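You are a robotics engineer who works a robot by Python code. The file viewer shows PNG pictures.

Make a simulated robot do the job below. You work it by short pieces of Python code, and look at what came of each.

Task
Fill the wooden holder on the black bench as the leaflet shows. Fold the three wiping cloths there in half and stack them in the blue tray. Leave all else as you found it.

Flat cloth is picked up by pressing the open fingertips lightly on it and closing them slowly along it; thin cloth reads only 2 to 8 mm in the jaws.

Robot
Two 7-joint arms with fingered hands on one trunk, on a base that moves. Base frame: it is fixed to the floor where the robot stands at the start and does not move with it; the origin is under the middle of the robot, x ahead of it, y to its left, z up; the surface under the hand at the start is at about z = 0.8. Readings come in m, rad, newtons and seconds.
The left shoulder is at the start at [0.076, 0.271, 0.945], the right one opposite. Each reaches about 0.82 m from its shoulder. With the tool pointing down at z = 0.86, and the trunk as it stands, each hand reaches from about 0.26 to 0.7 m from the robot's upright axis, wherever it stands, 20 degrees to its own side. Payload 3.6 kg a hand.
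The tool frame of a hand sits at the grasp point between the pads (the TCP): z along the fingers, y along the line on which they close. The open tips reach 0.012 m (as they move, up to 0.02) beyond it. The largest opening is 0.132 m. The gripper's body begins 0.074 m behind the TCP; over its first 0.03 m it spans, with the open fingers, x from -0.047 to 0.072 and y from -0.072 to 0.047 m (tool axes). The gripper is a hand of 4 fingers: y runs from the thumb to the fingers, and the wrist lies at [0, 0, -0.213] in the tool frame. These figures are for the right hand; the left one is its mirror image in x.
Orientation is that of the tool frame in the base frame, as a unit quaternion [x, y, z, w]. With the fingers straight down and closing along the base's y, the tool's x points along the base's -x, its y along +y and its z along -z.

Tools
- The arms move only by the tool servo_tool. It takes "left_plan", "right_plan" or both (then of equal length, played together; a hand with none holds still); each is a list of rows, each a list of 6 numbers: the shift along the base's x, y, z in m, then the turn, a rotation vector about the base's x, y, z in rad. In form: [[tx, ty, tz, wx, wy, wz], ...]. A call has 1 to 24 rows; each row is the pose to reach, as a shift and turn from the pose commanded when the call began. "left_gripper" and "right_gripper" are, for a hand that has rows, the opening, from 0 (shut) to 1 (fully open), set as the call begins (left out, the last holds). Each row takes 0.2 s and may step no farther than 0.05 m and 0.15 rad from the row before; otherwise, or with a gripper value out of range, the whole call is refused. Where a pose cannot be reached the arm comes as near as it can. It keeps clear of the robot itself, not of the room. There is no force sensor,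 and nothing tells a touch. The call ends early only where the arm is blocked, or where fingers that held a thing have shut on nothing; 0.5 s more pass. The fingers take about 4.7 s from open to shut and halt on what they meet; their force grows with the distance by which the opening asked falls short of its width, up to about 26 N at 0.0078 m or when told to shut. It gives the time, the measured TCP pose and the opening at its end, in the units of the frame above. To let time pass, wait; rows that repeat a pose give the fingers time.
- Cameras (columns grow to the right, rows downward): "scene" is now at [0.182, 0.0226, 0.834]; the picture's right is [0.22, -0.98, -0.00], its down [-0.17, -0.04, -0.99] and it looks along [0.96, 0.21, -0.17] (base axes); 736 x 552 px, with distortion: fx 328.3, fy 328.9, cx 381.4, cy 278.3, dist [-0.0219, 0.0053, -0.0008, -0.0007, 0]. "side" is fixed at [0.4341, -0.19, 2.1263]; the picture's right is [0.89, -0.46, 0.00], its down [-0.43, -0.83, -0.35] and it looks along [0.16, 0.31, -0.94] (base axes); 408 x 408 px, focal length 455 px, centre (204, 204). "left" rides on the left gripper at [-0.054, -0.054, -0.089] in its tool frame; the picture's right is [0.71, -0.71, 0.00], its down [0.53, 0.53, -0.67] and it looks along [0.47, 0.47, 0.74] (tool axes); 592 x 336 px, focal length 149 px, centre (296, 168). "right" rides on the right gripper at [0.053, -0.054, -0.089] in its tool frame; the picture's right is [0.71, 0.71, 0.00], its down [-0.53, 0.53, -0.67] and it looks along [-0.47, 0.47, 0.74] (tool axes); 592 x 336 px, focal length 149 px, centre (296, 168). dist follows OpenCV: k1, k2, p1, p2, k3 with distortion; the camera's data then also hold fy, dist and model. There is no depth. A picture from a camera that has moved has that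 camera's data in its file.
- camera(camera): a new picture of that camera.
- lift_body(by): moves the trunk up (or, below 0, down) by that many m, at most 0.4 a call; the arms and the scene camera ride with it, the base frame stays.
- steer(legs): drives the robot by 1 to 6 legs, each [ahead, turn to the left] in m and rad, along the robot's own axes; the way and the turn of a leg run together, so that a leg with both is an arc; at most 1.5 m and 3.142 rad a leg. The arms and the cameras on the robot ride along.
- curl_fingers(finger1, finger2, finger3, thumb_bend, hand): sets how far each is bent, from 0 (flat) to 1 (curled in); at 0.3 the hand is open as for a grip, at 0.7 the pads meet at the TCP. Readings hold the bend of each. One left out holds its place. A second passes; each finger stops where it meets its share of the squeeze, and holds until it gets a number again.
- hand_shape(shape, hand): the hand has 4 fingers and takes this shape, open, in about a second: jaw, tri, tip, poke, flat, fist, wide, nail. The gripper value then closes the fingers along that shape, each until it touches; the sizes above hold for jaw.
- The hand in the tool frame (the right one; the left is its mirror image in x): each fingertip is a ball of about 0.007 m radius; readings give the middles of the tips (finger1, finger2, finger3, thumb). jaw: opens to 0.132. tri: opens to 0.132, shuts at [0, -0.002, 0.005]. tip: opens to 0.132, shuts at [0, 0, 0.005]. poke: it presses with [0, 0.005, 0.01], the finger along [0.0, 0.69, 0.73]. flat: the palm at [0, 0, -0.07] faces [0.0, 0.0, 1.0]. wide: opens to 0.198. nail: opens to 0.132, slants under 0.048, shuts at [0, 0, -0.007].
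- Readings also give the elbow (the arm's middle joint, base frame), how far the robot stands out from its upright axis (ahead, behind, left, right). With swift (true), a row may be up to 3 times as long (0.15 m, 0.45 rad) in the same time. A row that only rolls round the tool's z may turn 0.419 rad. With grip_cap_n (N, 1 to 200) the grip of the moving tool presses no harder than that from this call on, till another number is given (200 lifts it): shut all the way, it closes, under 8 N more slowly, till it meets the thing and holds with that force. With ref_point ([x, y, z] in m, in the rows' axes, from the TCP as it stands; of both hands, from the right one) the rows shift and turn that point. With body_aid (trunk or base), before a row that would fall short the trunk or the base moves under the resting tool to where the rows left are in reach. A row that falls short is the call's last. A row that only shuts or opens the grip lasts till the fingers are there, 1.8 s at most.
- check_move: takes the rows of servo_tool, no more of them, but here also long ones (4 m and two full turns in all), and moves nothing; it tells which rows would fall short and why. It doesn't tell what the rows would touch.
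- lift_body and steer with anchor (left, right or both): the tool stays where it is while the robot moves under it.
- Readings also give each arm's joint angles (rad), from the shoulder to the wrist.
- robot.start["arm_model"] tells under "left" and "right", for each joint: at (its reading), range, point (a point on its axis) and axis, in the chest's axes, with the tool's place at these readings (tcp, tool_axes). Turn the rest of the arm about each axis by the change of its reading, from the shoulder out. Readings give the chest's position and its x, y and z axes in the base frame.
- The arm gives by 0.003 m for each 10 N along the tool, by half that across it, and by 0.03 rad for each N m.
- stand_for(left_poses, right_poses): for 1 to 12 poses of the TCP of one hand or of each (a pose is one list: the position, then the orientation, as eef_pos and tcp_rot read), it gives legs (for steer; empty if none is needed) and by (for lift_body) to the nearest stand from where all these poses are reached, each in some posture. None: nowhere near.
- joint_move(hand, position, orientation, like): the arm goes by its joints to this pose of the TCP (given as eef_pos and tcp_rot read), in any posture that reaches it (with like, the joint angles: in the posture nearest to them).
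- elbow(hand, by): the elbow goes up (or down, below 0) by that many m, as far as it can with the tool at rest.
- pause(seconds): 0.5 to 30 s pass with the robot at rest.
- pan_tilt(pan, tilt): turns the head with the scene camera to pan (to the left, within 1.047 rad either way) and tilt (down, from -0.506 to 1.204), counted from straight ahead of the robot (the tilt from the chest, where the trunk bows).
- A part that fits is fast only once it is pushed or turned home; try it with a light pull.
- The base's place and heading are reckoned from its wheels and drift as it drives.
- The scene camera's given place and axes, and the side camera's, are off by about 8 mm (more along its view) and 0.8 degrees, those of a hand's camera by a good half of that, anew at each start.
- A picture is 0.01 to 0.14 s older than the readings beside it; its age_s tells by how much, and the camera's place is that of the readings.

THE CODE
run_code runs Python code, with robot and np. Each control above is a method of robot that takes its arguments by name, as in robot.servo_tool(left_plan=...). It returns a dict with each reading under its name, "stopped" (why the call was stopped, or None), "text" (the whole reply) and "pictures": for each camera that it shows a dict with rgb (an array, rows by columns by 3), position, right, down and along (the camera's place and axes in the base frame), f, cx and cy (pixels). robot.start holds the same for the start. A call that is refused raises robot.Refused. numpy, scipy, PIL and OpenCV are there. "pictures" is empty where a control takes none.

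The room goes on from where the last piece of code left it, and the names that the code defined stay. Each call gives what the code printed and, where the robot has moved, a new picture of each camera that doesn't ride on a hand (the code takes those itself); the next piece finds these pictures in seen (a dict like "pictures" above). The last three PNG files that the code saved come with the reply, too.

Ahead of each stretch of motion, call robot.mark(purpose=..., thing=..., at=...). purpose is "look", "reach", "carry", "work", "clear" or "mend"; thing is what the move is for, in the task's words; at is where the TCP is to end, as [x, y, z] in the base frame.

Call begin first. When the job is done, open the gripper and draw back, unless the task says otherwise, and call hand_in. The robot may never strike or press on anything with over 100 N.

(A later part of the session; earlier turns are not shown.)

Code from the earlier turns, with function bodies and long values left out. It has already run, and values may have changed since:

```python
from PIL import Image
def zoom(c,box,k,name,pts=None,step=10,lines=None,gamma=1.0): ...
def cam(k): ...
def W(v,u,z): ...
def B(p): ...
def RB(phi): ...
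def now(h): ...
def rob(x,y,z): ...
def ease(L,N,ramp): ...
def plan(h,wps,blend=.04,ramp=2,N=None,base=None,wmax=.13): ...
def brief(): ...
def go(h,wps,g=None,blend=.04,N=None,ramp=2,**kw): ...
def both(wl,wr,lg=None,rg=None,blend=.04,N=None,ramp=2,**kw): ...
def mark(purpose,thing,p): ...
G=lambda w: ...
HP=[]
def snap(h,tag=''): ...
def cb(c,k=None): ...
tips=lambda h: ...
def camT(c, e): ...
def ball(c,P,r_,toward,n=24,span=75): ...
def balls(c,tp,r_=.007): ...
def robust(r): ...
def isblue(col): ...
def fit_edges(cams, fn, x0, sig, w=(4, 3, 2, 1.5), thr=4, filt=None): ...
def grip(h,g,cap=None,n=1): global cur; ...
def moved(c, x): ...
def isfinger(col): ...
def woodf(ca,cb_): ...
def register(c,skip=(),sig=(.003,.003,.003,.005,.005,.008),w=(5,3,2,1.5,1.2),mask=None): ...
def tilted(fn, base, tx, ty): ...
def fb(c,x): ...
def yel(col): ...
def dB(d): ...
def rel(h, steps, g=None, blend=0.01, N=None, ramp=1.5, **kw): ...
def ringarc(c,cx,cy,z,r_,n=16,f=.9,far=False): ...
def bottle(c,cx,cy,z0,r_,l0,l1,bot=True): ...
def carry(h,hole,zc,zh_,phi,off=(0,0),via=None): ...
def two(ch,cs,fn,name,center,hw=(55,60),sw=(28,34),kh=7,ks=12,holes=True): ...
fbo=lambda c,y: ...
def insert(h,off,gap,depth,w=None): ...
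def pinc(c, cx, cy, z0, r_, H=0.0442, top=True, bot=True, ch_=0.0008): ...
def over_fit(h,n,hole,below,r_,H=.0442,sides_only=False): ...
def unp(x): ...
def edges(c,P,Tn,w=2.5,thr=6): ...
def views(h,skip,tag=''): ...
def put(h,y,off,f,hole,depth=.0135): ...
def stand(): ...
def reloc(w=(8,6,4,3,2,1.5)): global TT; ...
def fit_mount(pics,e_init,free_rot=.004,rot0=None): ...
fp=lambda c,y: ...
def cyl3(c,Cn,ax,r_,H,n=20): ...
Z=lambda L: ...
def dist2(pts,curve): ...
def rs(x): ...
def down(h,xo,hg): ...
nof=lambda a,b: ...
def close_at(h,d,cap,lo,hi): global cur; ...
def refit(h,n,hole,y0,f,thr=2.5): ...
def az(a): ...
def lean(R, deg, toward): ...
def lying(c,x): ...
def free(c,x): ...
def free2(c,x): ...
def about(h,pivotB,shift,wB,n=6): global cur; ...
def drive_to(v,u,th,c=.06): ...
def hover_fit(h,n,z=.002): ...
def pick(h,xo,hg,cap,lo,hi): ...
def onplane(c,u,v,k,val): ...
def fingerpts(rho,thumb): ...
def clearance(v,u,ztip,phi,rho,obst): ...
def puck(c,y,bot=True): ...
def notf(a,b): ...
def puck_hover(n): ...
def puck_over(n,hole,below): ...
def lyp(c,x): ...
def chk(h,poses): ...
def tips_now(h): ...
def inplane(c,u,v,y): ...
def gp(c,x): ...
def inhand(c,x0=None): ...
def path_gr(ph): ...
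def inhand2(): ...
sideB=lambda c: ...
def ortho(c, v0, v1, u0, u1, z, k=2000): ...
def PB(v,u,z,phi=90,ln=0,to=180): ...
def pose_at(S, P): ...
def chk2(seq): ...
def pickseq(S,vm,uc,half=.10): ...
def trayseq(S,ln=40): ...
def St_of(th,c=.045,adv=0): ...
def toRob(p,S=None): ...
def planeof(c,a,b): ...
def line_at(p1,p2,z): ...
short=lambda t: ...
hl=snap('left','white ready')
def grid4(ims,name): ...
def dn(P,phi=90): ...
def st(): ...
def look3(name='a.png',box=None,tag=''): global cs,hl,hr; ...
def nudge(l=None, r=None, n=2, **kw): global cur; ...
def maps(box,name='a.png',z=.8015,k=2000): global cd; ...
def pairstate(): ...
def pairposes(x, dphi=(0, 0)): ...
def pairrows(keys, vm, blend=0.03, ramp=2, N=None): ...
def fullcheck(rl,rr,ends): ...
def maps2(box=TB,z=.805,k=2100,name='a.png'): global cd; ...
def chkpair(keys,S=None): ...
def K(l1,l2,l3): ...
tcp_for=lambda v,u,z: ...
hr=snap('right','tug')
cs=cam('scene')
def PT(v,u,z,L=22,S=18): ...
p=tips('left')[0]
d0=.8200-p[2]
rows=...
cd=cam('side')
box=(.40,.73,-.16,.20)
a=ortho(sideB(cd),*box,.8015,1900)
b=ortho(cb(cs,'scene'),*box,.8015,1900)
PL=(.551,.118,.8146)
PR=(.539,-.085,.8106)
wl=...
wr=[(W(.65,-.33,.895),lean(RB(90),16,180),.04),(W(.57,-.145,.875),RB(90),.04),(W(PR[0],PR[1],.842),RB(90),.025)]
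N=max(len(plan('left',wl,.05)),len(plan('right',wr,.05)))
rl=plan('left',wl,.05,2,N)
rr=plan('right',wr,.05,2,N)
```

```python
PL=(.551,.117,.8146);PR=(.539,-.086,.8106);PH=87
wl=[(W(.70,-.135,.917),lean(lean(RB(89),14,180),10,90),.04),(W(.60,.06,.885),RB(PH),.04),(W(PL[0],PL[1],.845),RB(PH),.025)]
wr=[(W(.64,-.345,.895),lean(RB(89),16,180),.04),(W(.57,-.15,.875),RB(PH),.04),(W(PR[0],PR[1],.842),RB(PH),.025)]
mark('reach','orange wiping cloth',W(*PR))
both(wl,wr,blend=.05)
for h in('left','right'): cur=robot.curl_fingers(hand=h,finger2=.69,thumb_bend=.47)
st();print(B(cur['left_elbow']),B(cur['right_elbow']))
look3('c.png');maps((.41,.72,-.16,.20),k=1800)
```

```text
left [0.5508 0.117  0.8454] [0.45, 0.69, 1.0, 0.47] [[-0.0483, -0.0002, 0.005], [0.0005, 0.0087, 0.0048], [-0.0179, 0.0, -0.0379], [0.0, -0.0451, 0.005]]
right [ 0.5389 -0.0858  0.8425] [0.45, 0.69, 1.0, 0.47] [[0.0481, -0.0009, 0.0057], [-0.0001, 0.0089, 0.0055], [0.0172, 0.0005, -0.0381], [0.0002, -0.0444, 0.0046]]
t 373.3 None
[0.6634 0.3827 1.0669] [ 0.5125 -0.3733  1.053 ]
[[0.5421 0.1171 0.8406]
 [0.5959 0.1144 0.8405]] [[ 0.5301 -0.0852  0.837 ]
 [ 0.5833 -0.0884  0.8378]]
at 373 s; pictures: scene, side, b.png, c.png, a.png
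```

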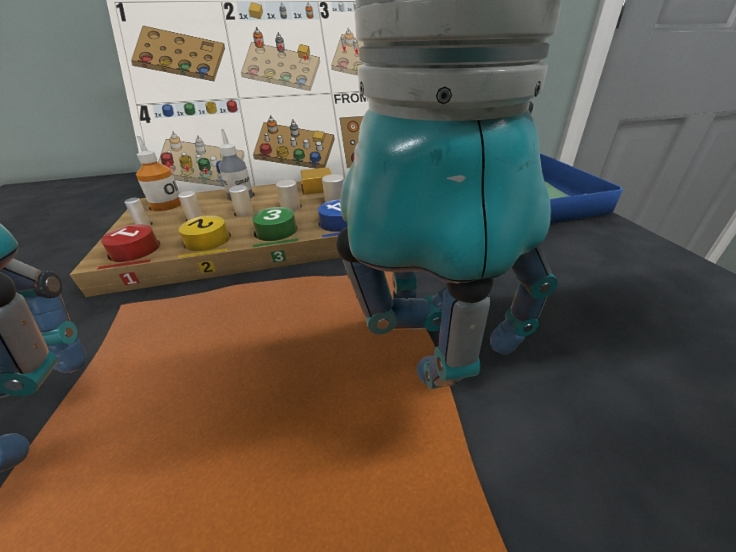

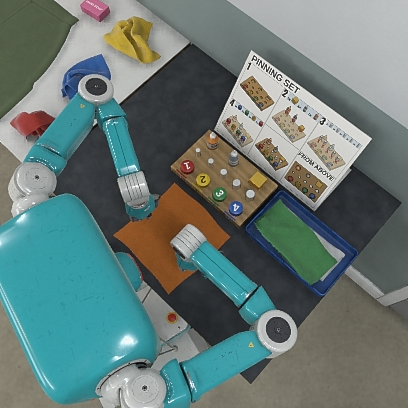

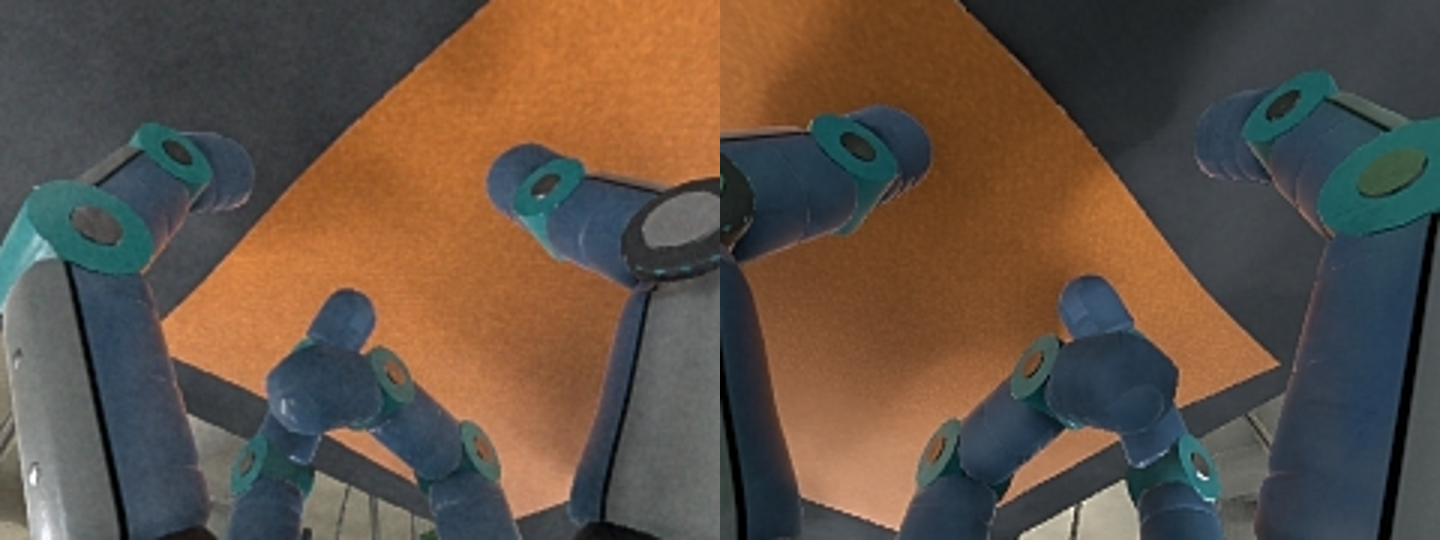

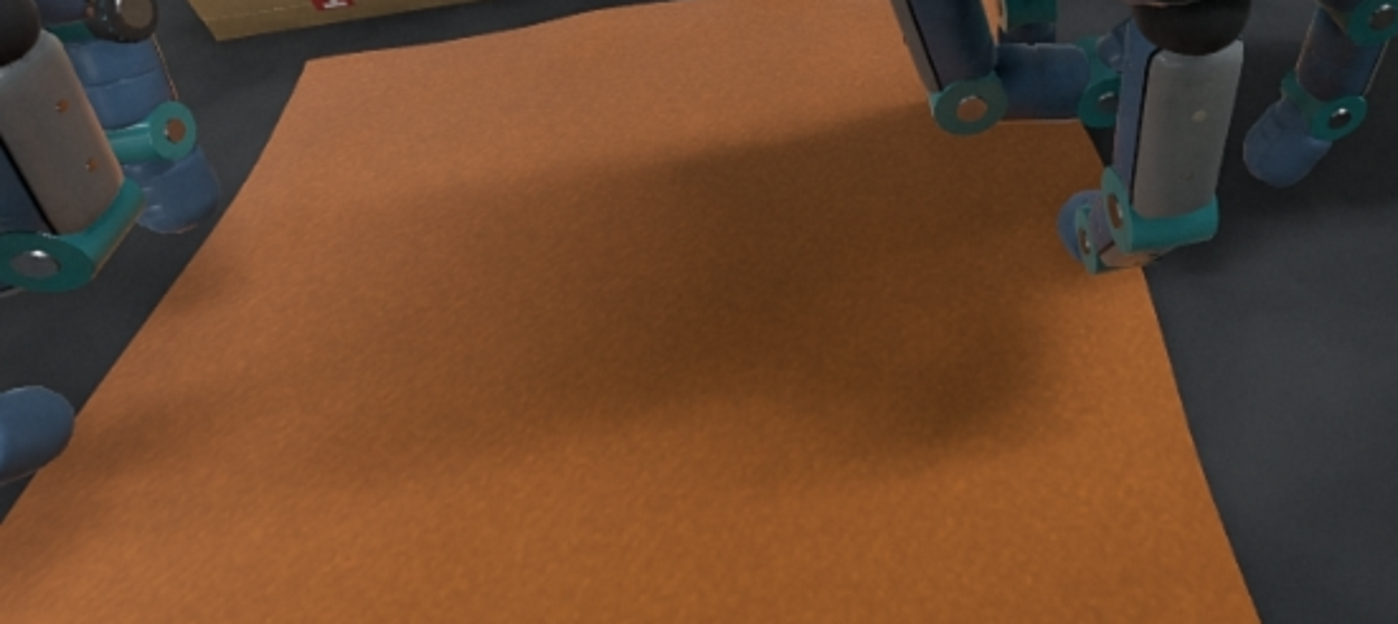

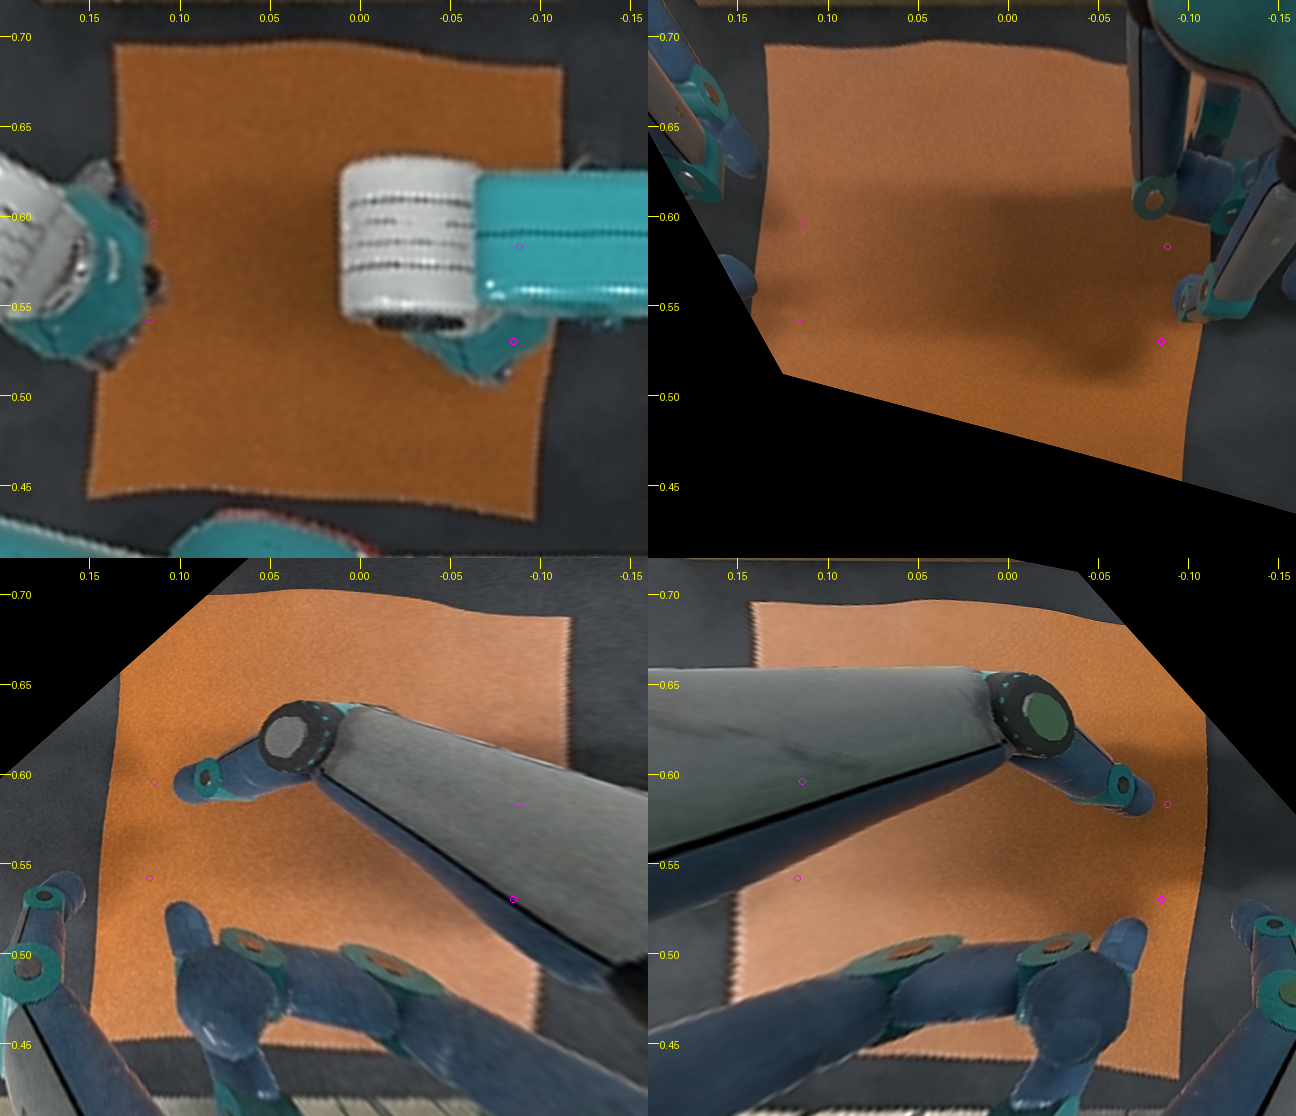

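```python
PL=(.5520,.117,.8155);PR=(.5385,-.086,.8115)
mark('reach','orange wiping cloth',W(*PR))
both([(W(PL[0],PL[1],PL[2]+.008),RB(PH),.012),(W(*PL),RB(PH),.004)],[(W(PR[0],PR[1],PR[2]+.008),RB(PH),.012),(W(*PR),RB(PH),.004)],blend=.008)
st();print(tips('left'),tips('right'))
look3('c.png')
```

```text
left [0.5523 0.1169 0.8161] [0.45, 0.69, 1.0, 0.47] [[-0.0483, -0.0002, 0.005], [0.0005, 0.0087, 0.0048], [-0.0179, 0.0, -0.0379], [0.0, -0.0451, 0.005]]
right [ 0.5383 -0.0856  0.8124] [0.45, 0.69, 1.0, 0.47] [[0.0481, -0.0009, 0.0057], [0.0002, 0.0084, 0.0051], [0.0172, 0.0005, -0.0381], [0.0002, -0.0444, 0.0046]]
t 374.9 None
[[0.5548 0.1652 0.8112]
 [0.5435 0.1169 0.8114]
 [0.5534 0.1347 0.854 ]
 [0.5973 0.1147 0.8108]] [[ 0.5366 -0.1337  0.8067]
 [ 0.5298 -0.0854  0.8073]
 [ 0.5369 -0.1028  0.8505]
 [ 0.5826 -0.0882  0.8077]]
at 375 s; pictures: scene, side, b.png, c.png
```

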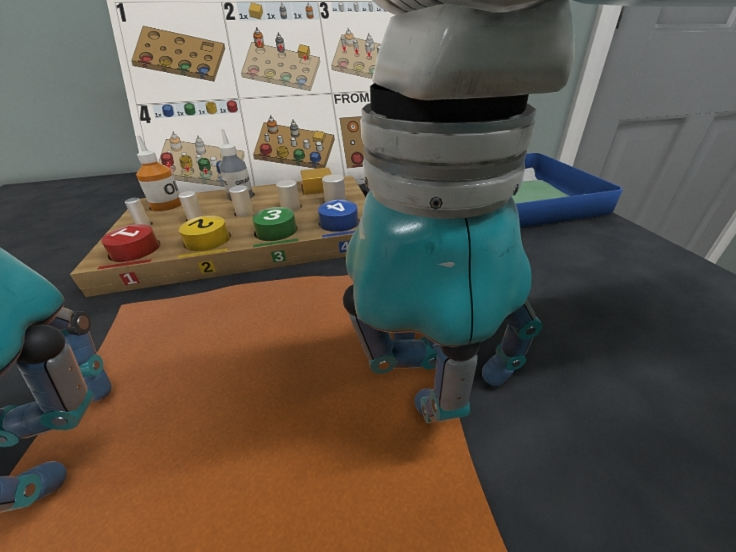

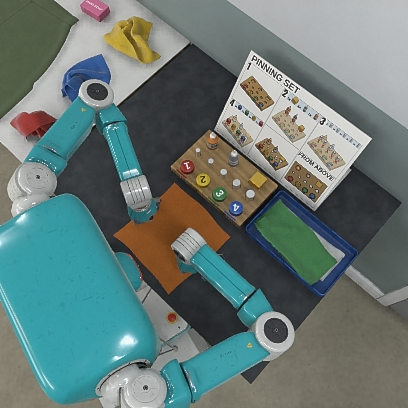

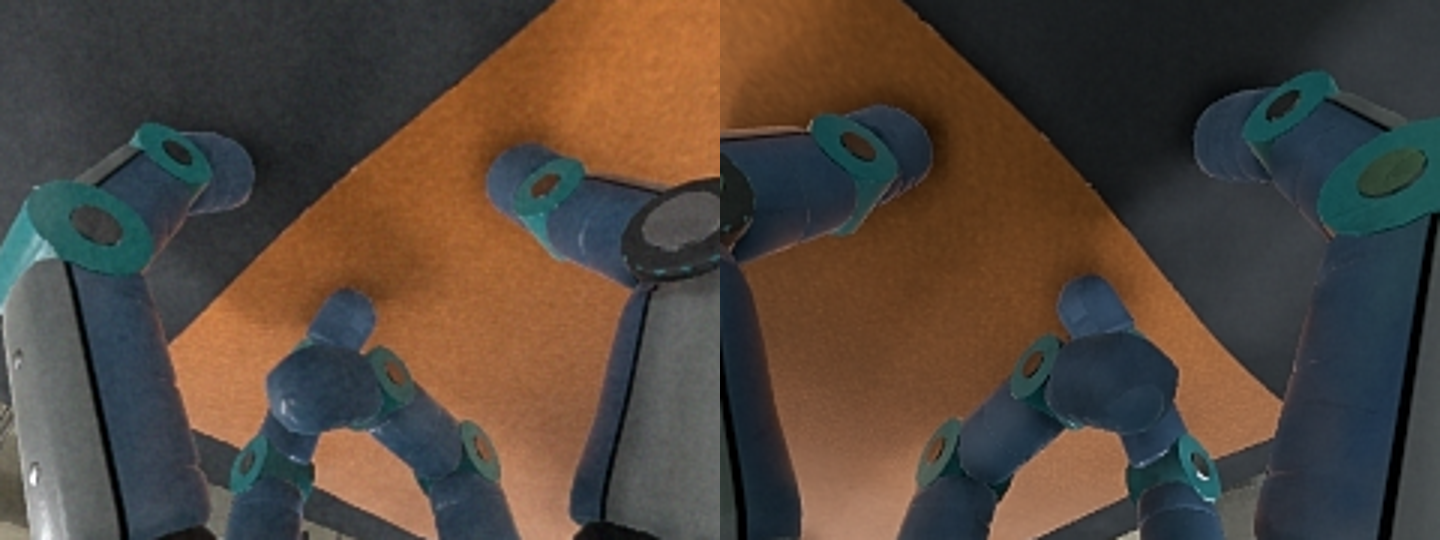

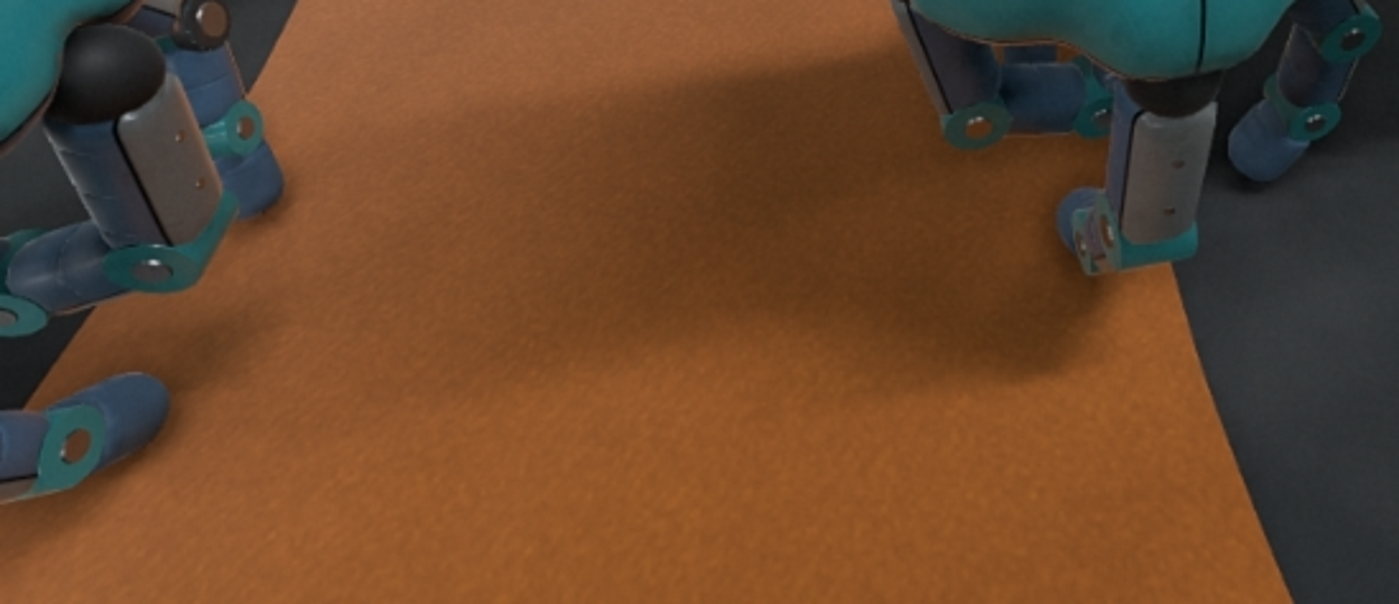

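```python
nudge(l=(0,0,-.002),r=(0,0,-.001),n=1)
st()
```

```text
left [0.5517 0.1171 0.8152] [0.45, 0.69, 1.0, 0.47] [[-0.0483, -0.0002, 0.005], [0.0004, 0.0082, 0.0045], [-0.0179, 0.0, -0.0379], [0.0, -0.0451, 0.005]]
right [ 0.538  -0.0854  0.8122] [0.45, 0.69, 1.0, 0.47] [[0.0481, -0.0009, 0.0057], [0.0002, 0.0084, 0.0051], [0.0172, 0.0005, -0.0381], [0.0002, -0.0444, 0.0046]]
t 375.3 None
at 375 s; pictures: scene, side
```

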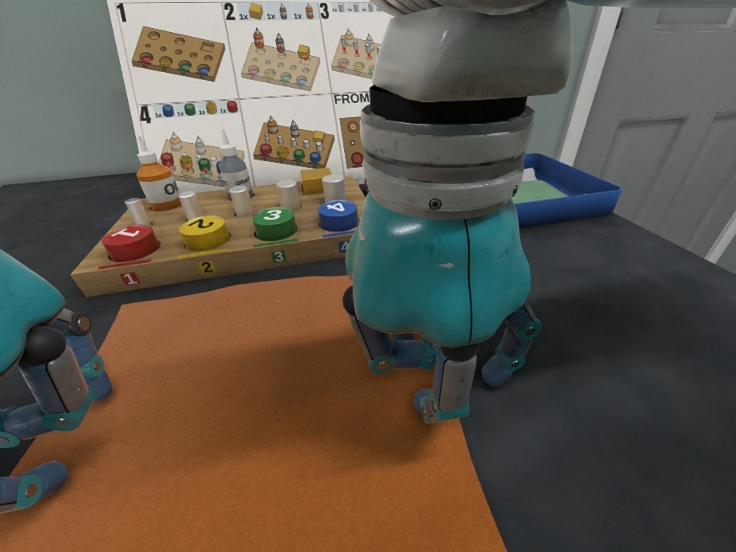

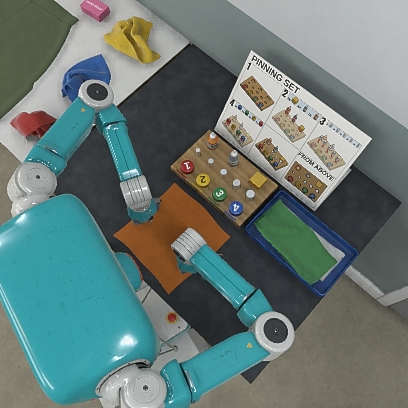

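```python
mark('work','orange wiping cloth',now('right')[0])
for h in('left','right'): cur=robot.curl_fingers(hand=h,thumb_bend=.705)
cur=robot.pause(seconds=.7)
st()
look3('c.png');maps((.41,.72,-.16,.20),k=1800)
```

```text
left [0.5547 0.1164 0.8165] [0.45, 0.69, 1.0, 0.7] [[-0.0483, -0.0002, 0.005], [-0.0001, 0.0091, 0.005], [-0.0179, 0.0, -0.0379], [-0.0001, -0.0097, 0.0071]]
right [ 0.5425 -0.0858  0.814 ] [0.45, 0.69, 1.0, 0.69] [[0.0481, -0.0009, 0.0057], [-0.0003, 0.009, 0.0061], [0.0172, 0.0005, -0.0381], [-0.0001, -0.0121, 0.0076]]
t 378.9 None
[[0.5457 0.1169 0.8115]
 [0.5645 0.116  0.8094]] [[ 0.5335 -0.085   0.8078]
 [ 0.5546 -0.0863  0.8065]]
at 379 s; pictures: scene, side, b.png, c.png, a.png
```

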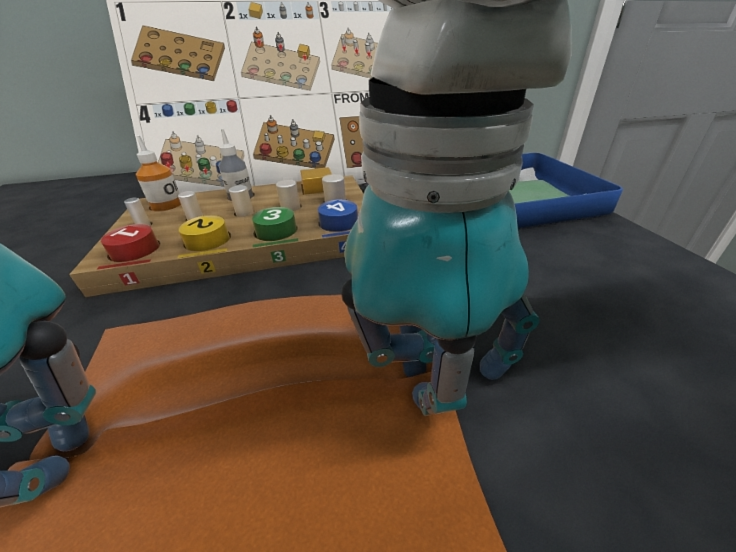

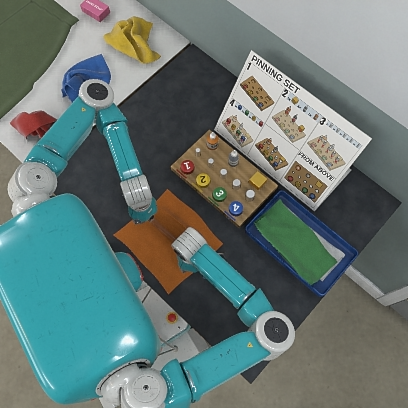

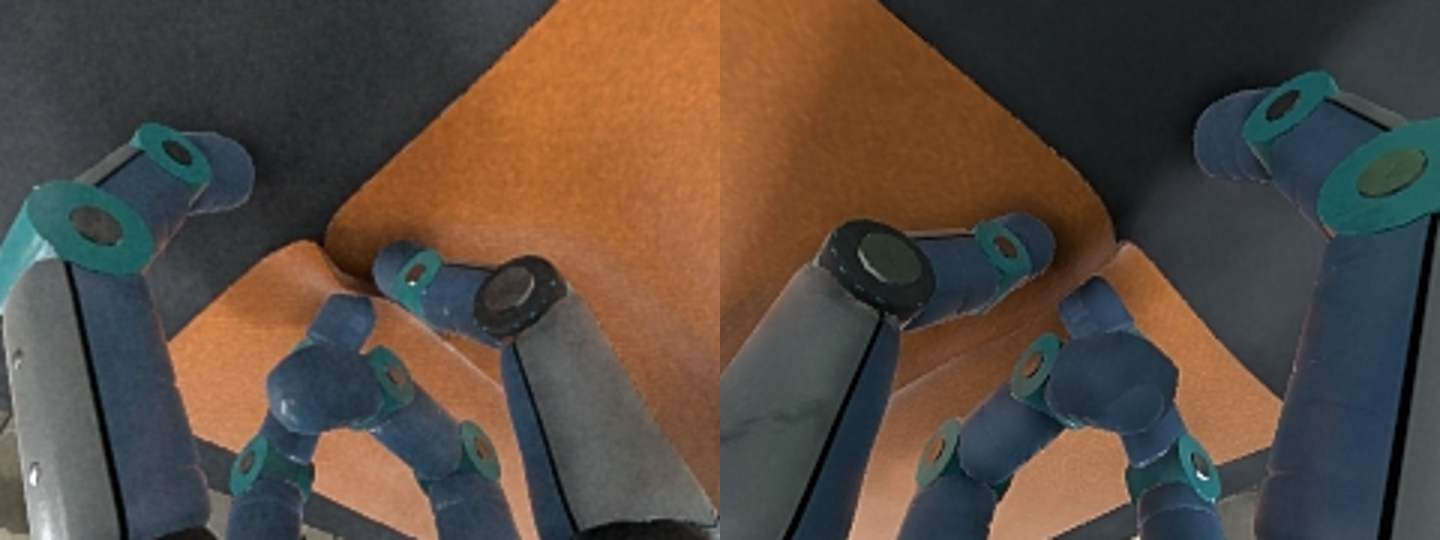

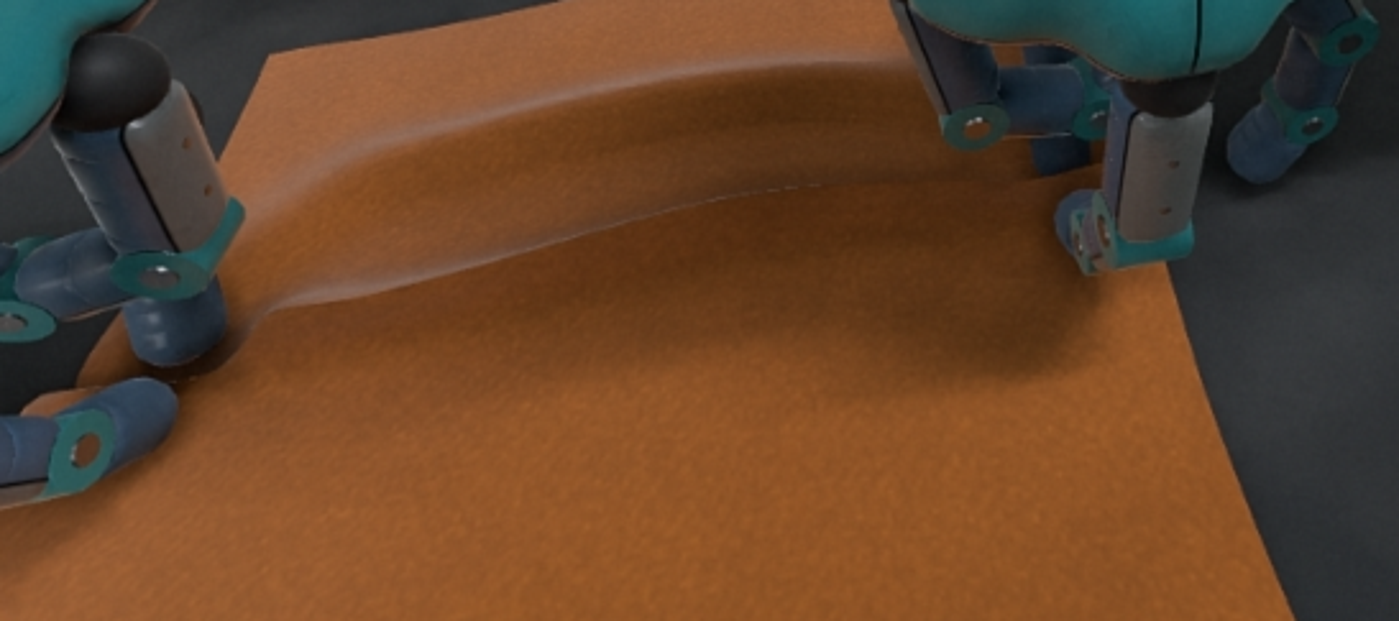

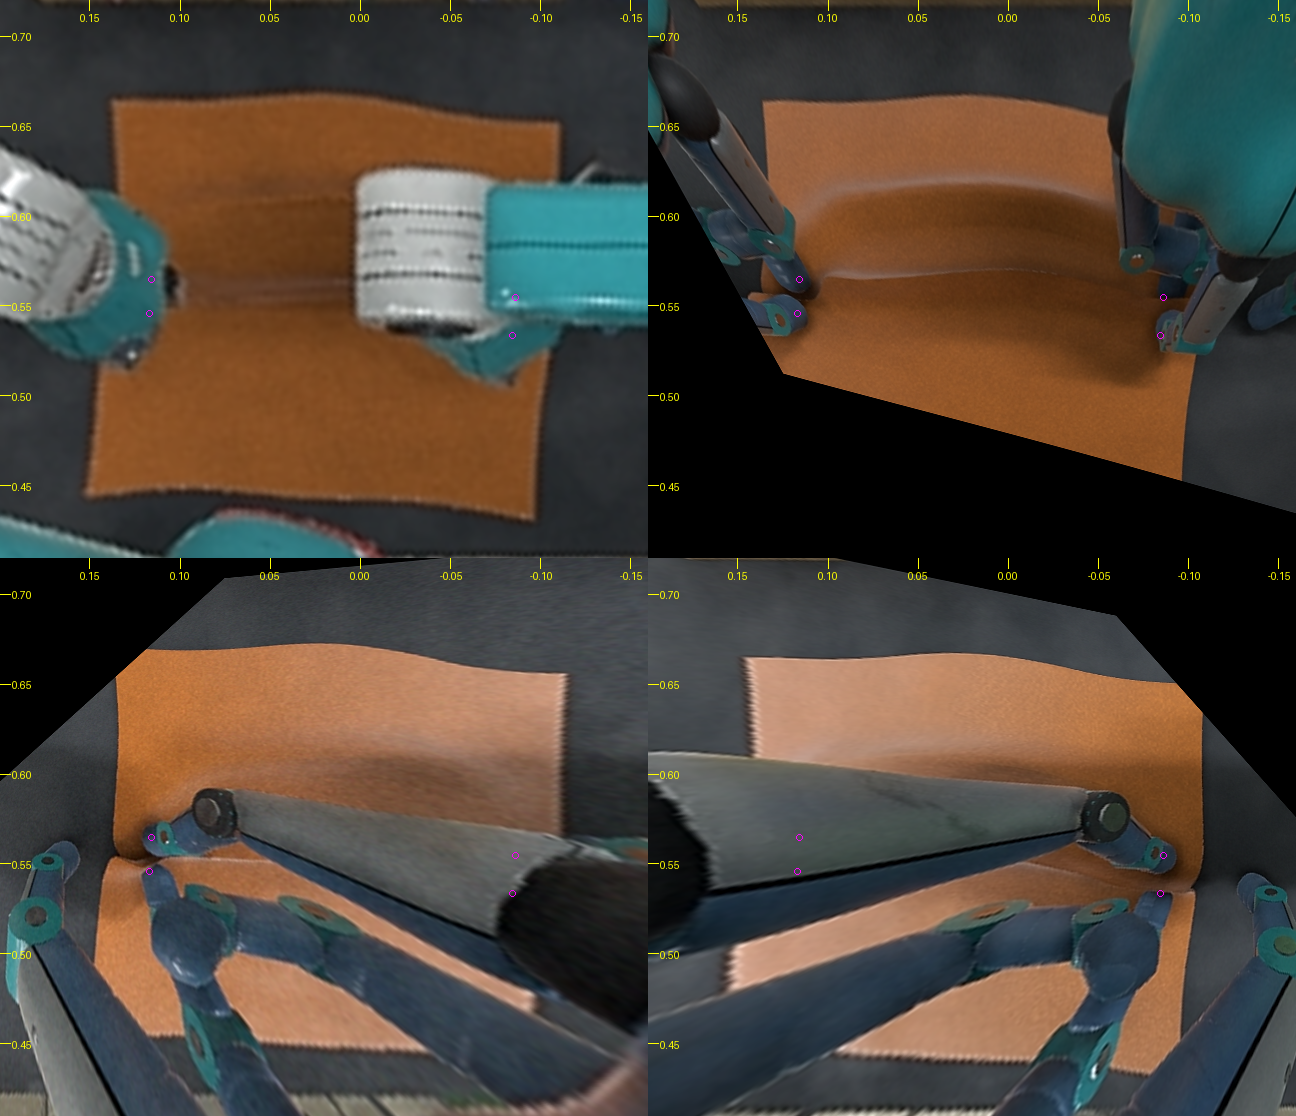

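```python
for h in('left','right'): cur=robot.curl_fingers(hand=h,finger2=.74)
st()
look3('c.png')
```

```text
left [0.5547 0.1164 0.8166] [0.45, 0.73, 1.0, 0.7] [[-0.0483, -0.0002, 0.005], [0.0, 0.0017, 0.0011], [-0.0179, 0.0, -0.0379], [-0.0001, -0.0097, 0.0071]]
right [ 0.5425 -0.0858  0.814 ] [0.45, 0.73, 1.0, 0.69] [[0.0481, -0.0009, 0.0057], [0.0002, 0.0018, 0.0011], [0.0172, 0.0005, -0.0381], [-0.0001, -0.0121, 0.0076]]
t 380.7 None
at 381 s; pictures: scene, side, b.png, c.png
```

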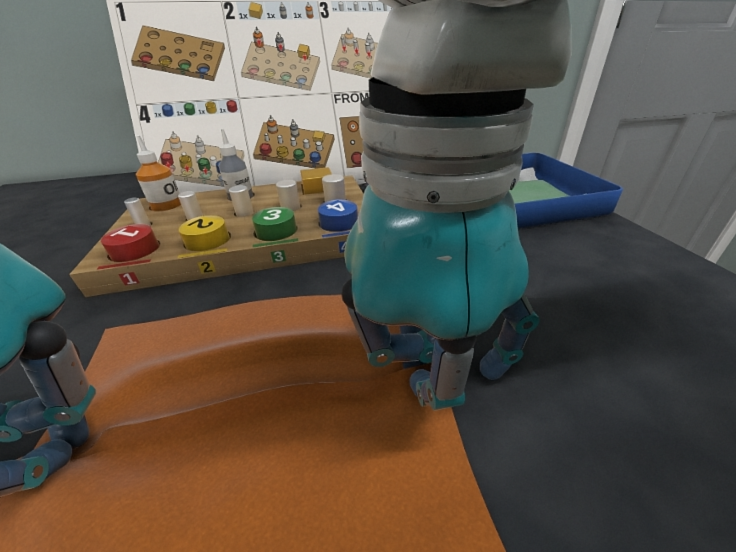

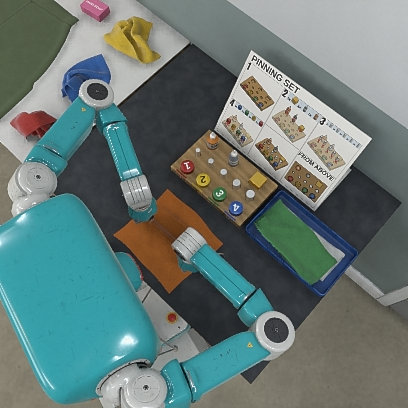

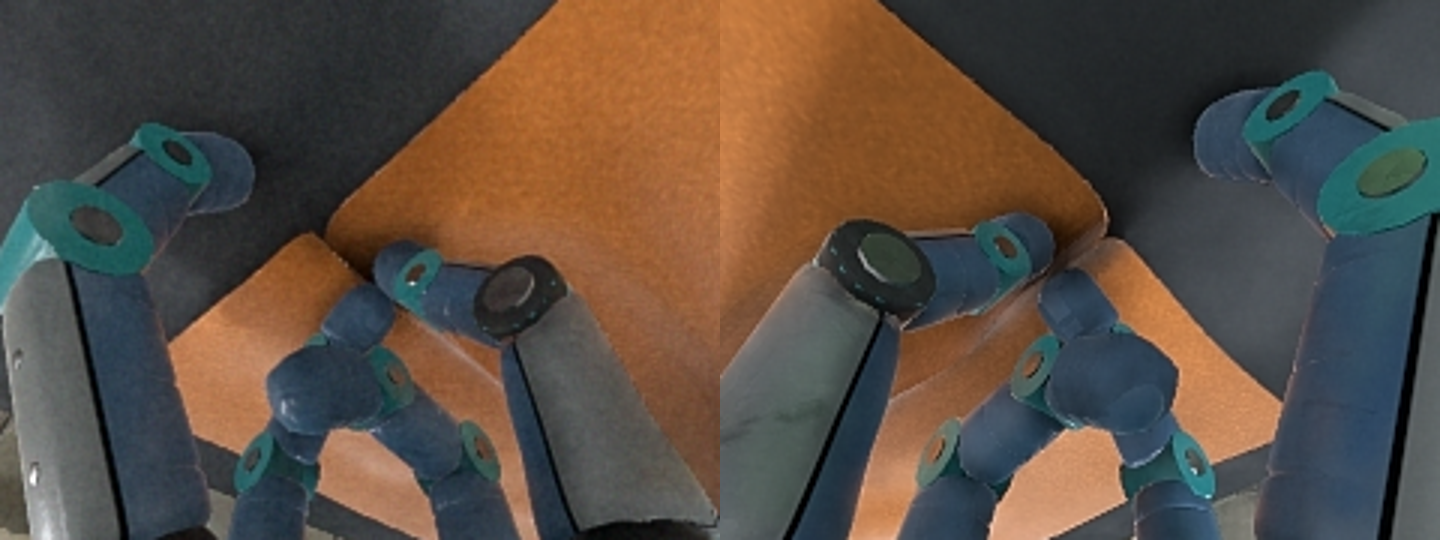

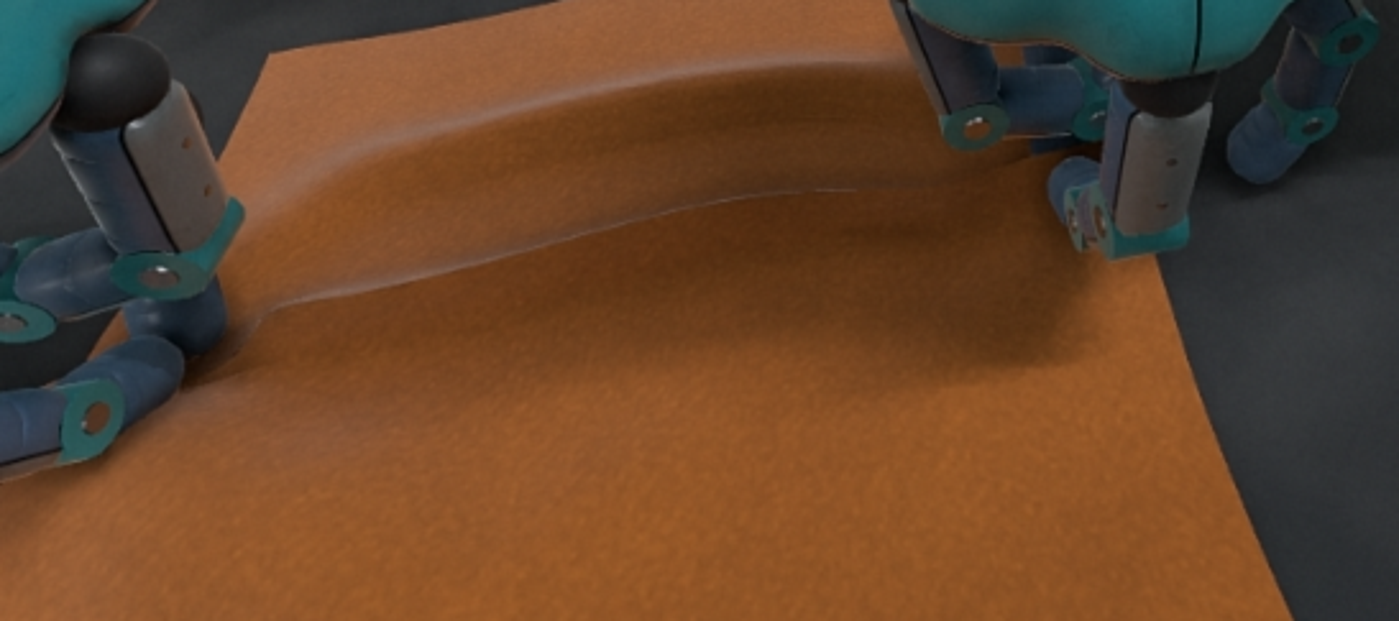

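```python
for i,c in enumerate(HP[-60:]): 
    if c['hand']=='left': print(len(HP)-60+i,c['tag'],B(c['tcp'][0]),c['tips'][[1,3]].tolist())
```

```text
93 white hanging [0.5661 0.4143 0.9578] [[0.0001, 0.0065, 0.0029], [0.0005, -0.0092, 0.0058]]
95 white carried [0.6908 0.1048 0.9576] [[-0.0003, 0.0045, 0.0028], [0.0005, -0.0092, 0.0058]]
97 white over tray [ 0.8643 -0.1761  0.958 ] [[-0.0003, 0.0045, 0.0028], [0.0009, -0.0091, 0.0075]]
99 white laid [ 0.7779 -0.1757  0.8513] [[-0.0003, 0.0045, 0.0028], [0.0009, -0.0091, 0.0075]]
101 white rehung [ 0.7349 -0.1755  0.9607] [[-0.0003, 0.0045, 0.0028], [0.0009, -0.0091, 0.0075]]
103 white laid 2 [ 0.841  -0.1764  0.8523] [[-0.0003, 0.0045, 0.0028], [0.0009, -0.0091, 0.0075]]
105 white let go [ 0.8408 -0.1766  0.8523] [[-0.0006, 0.0081, 0.0047], [-0.0002, -0.0288, 0.0055]]
110 green hover [ 0.5494 -0.1781  0.8754] [[0.0003, 0.009, 0.006], [0.0007, -0.0456, 0.0052]]
112 green down [ 0.5544 -0.1772  0.8163] [[-0.0001, 0.0075, 0.0048], [0.0007, -0.0456, 0.0052]]
114 green thumbs [ 0.5565 -0.1775  0.8168] [[0.0004, 0.0082, 0.0062], [0.0002, -0.0089, 0.0058]]
116 green lift1 [ 0.5543 -0.1769  0.8551] [[-0.0003, 0.0046, 0.0034], [-0.0001, -0.0087, 0.0066]]
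118 green over tray [ 0.8585 -0.1768  0.9668] [[-0.0003, 0.0046, 0.0034], [-0.0001, -0.0087, 0.0066]]
120 green over tray 2 [ 0.8585 -0.1768  0.9668] [[-0.0003, 0.0046, 0.0034], [-0.0001, -0.0087, 0.0066]]
122 green laid [ 0.764  -0.1775  0.8537] [[-0.0003, 0.0046, 0.0034], [-0.0001, -0.0087, 0.0066]]
124 green let go [ 0.7641 -0.1775  0.8539] [[0.0003, 0.0123, 0.0067], [-0.0005, -0.0278, 0.0053]]
126 green free [ 0.7243 -0.1773  0.8966] [[0.0003, 0.0123, 0.0067], [-0.0005, -0.0278, 0.0053]]
128  [ 0.7243 -0.1773  0.8966] [[0.0003, 0.0123, 0.0067], [-0.0005, -0.0278, 0.0053]]
130  [ 0.8088 -0.2266  0.8539] [[0.0003, 0.0123, 0.0067], [-0.0005, -0.0278, 0.0053]]
132  [ 0.8065 -0.2282  0.8465] [[0.0003, 0.0123, 0.0067], [-0.0005, -0.0278, 0.0053]]
134  [ 0.8274 -0.218   0.845 ] [[0.0003, 0.0123, 0.0067], [-0.0005, -0.0278, 0.0053]]
136  [ 0.8512 -0.2133  0.8451] [[0.0003, 0.0123, 0.0067], [-0.0005, -0.0278, 0.0053]]
138  [ 0.8328 -0.2171  0.86  ] [[0.0003, 0.0123, 0.0067], [-0.0005, -0.0278, 0.0053]]
140  [ 0.8434 -0.2131  0.8458] [[0.0003, 0.0123, 0.0067], [-0.0005, -0.0278, 0.0053]]
142  [ 0.8289 -0.2131  0.9037] [[0.0003, 0.0123, 0.0067], [-0.0005, -0.0278, 0.0053]]
144  [0.5508 0.117  0.8454] [[0.0005, 0.0087, 0.0048], [0.0, -0.0451, 0.005]]
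146  [0.5523 0.1169 0.8161] [[0.0005, 0.0087, 0.0048], [0.0, -0.0451, 0.005]]
148  [0.5547 0.1164 0.8165] [[-0.0001, 0.0091, 0.005], [-0.0001, -0.0097, 0.0071]]
150  [0.5547 0.1164 0.8166] [[0.0, 0.0017, 0.0011], [-0.0001, -0.0097, 0.0071]]
at 381 s; pictures: none, as the robot has not moved
```

```python
def rowof(idx):
    out=[]
    for i in idx:
        c=HP[i];b=(256,110,336,190) if c['hand']=='left' else (256,110,336,190)
        out.append(np.array(zoom(c,b,4.5,None,step=0)))
    return np.concatenate(out,1)
Image.fromarray(np.concatenate([rowof([114,115,116,117]),rowof([148,149,150,151])],0)).save('a.png')
```

```text
at 381 s; pictures: a.png
```

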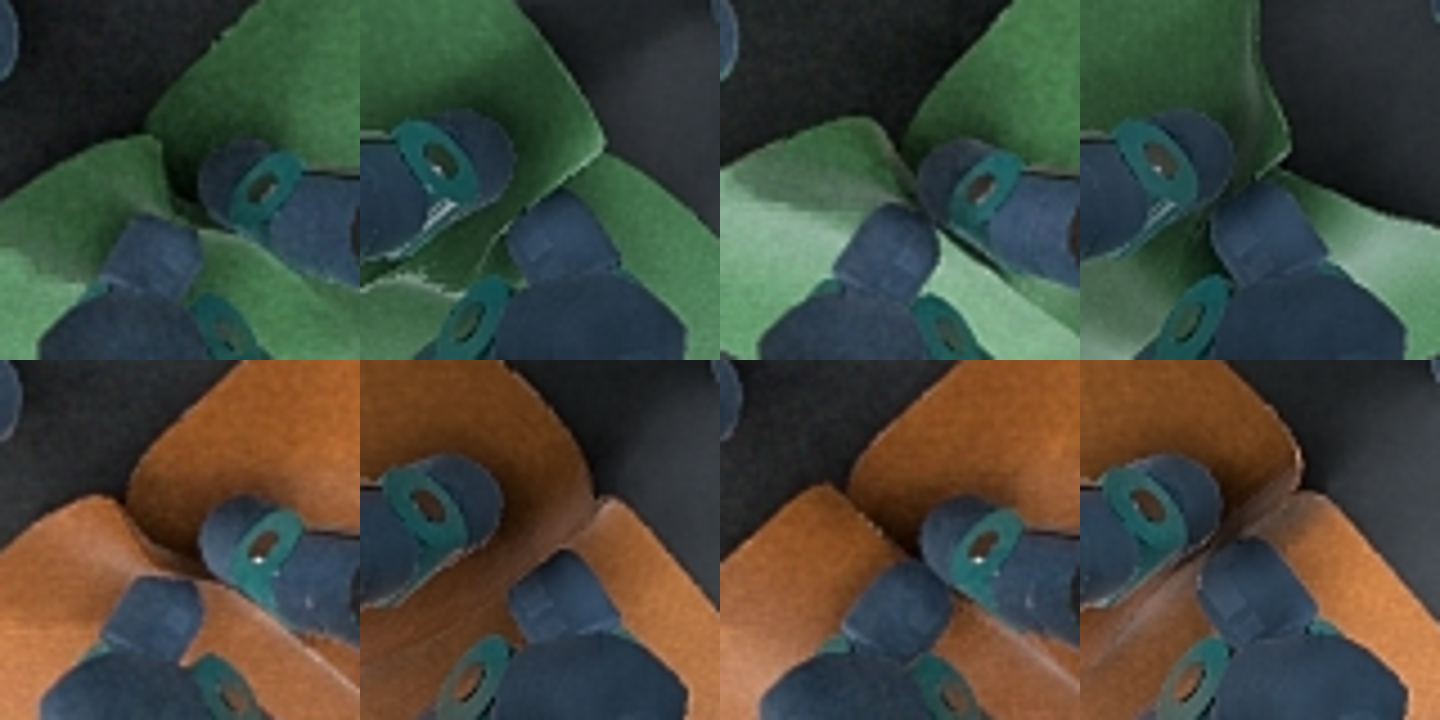

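```python
mark('work','orange wiping cloth',now('right')[0]+[0,0,.04])
zs=[.002,.006,.012,.02,.029,.036,.04]
cur=robot.servo_tool(left_plan=[[*map(float,dB((z*.1,0,z))),0,0,0] for z in zs],right_plan=[[*map(float,dB((z*.1,0,z))),0,0,0] for z in zs])
st()
look3('c.png',tag='orange lift1');maps((.41,.72,-.16,.20),k=1800)
```

```text
left [0.5559 0.1169 0.8537] [0.45, 0.73, 1.0, 0.7] [[-0.0483, -0.0002, 0.005], [0.0, 0.0017, 0.0011], [-0.0179, 0.0, -0.0379], [0.0001, -0.0096, 0.0056]]
right [ 0.5428 -0.0861  0.8506] [0.45, 0.73, 1.0, 0.7] [[0.0481, -0.0009, 0.0057], [0.0003, 0.0032, 0.001], [0.0172, 0.0005, -0.0381], [0.0001, -0.0097, 0.0075]]
t 382.6 None
[[0.5542 0.117  0.8526]
 [0.5654 0.1164 0.848 ]] [[ 0.5396 -0.0862  0.8496]
 [ 0.5524 -0.0867  0.8431]]
at 383 s; pictures: scene, side, b.png, c.png, a.png
```

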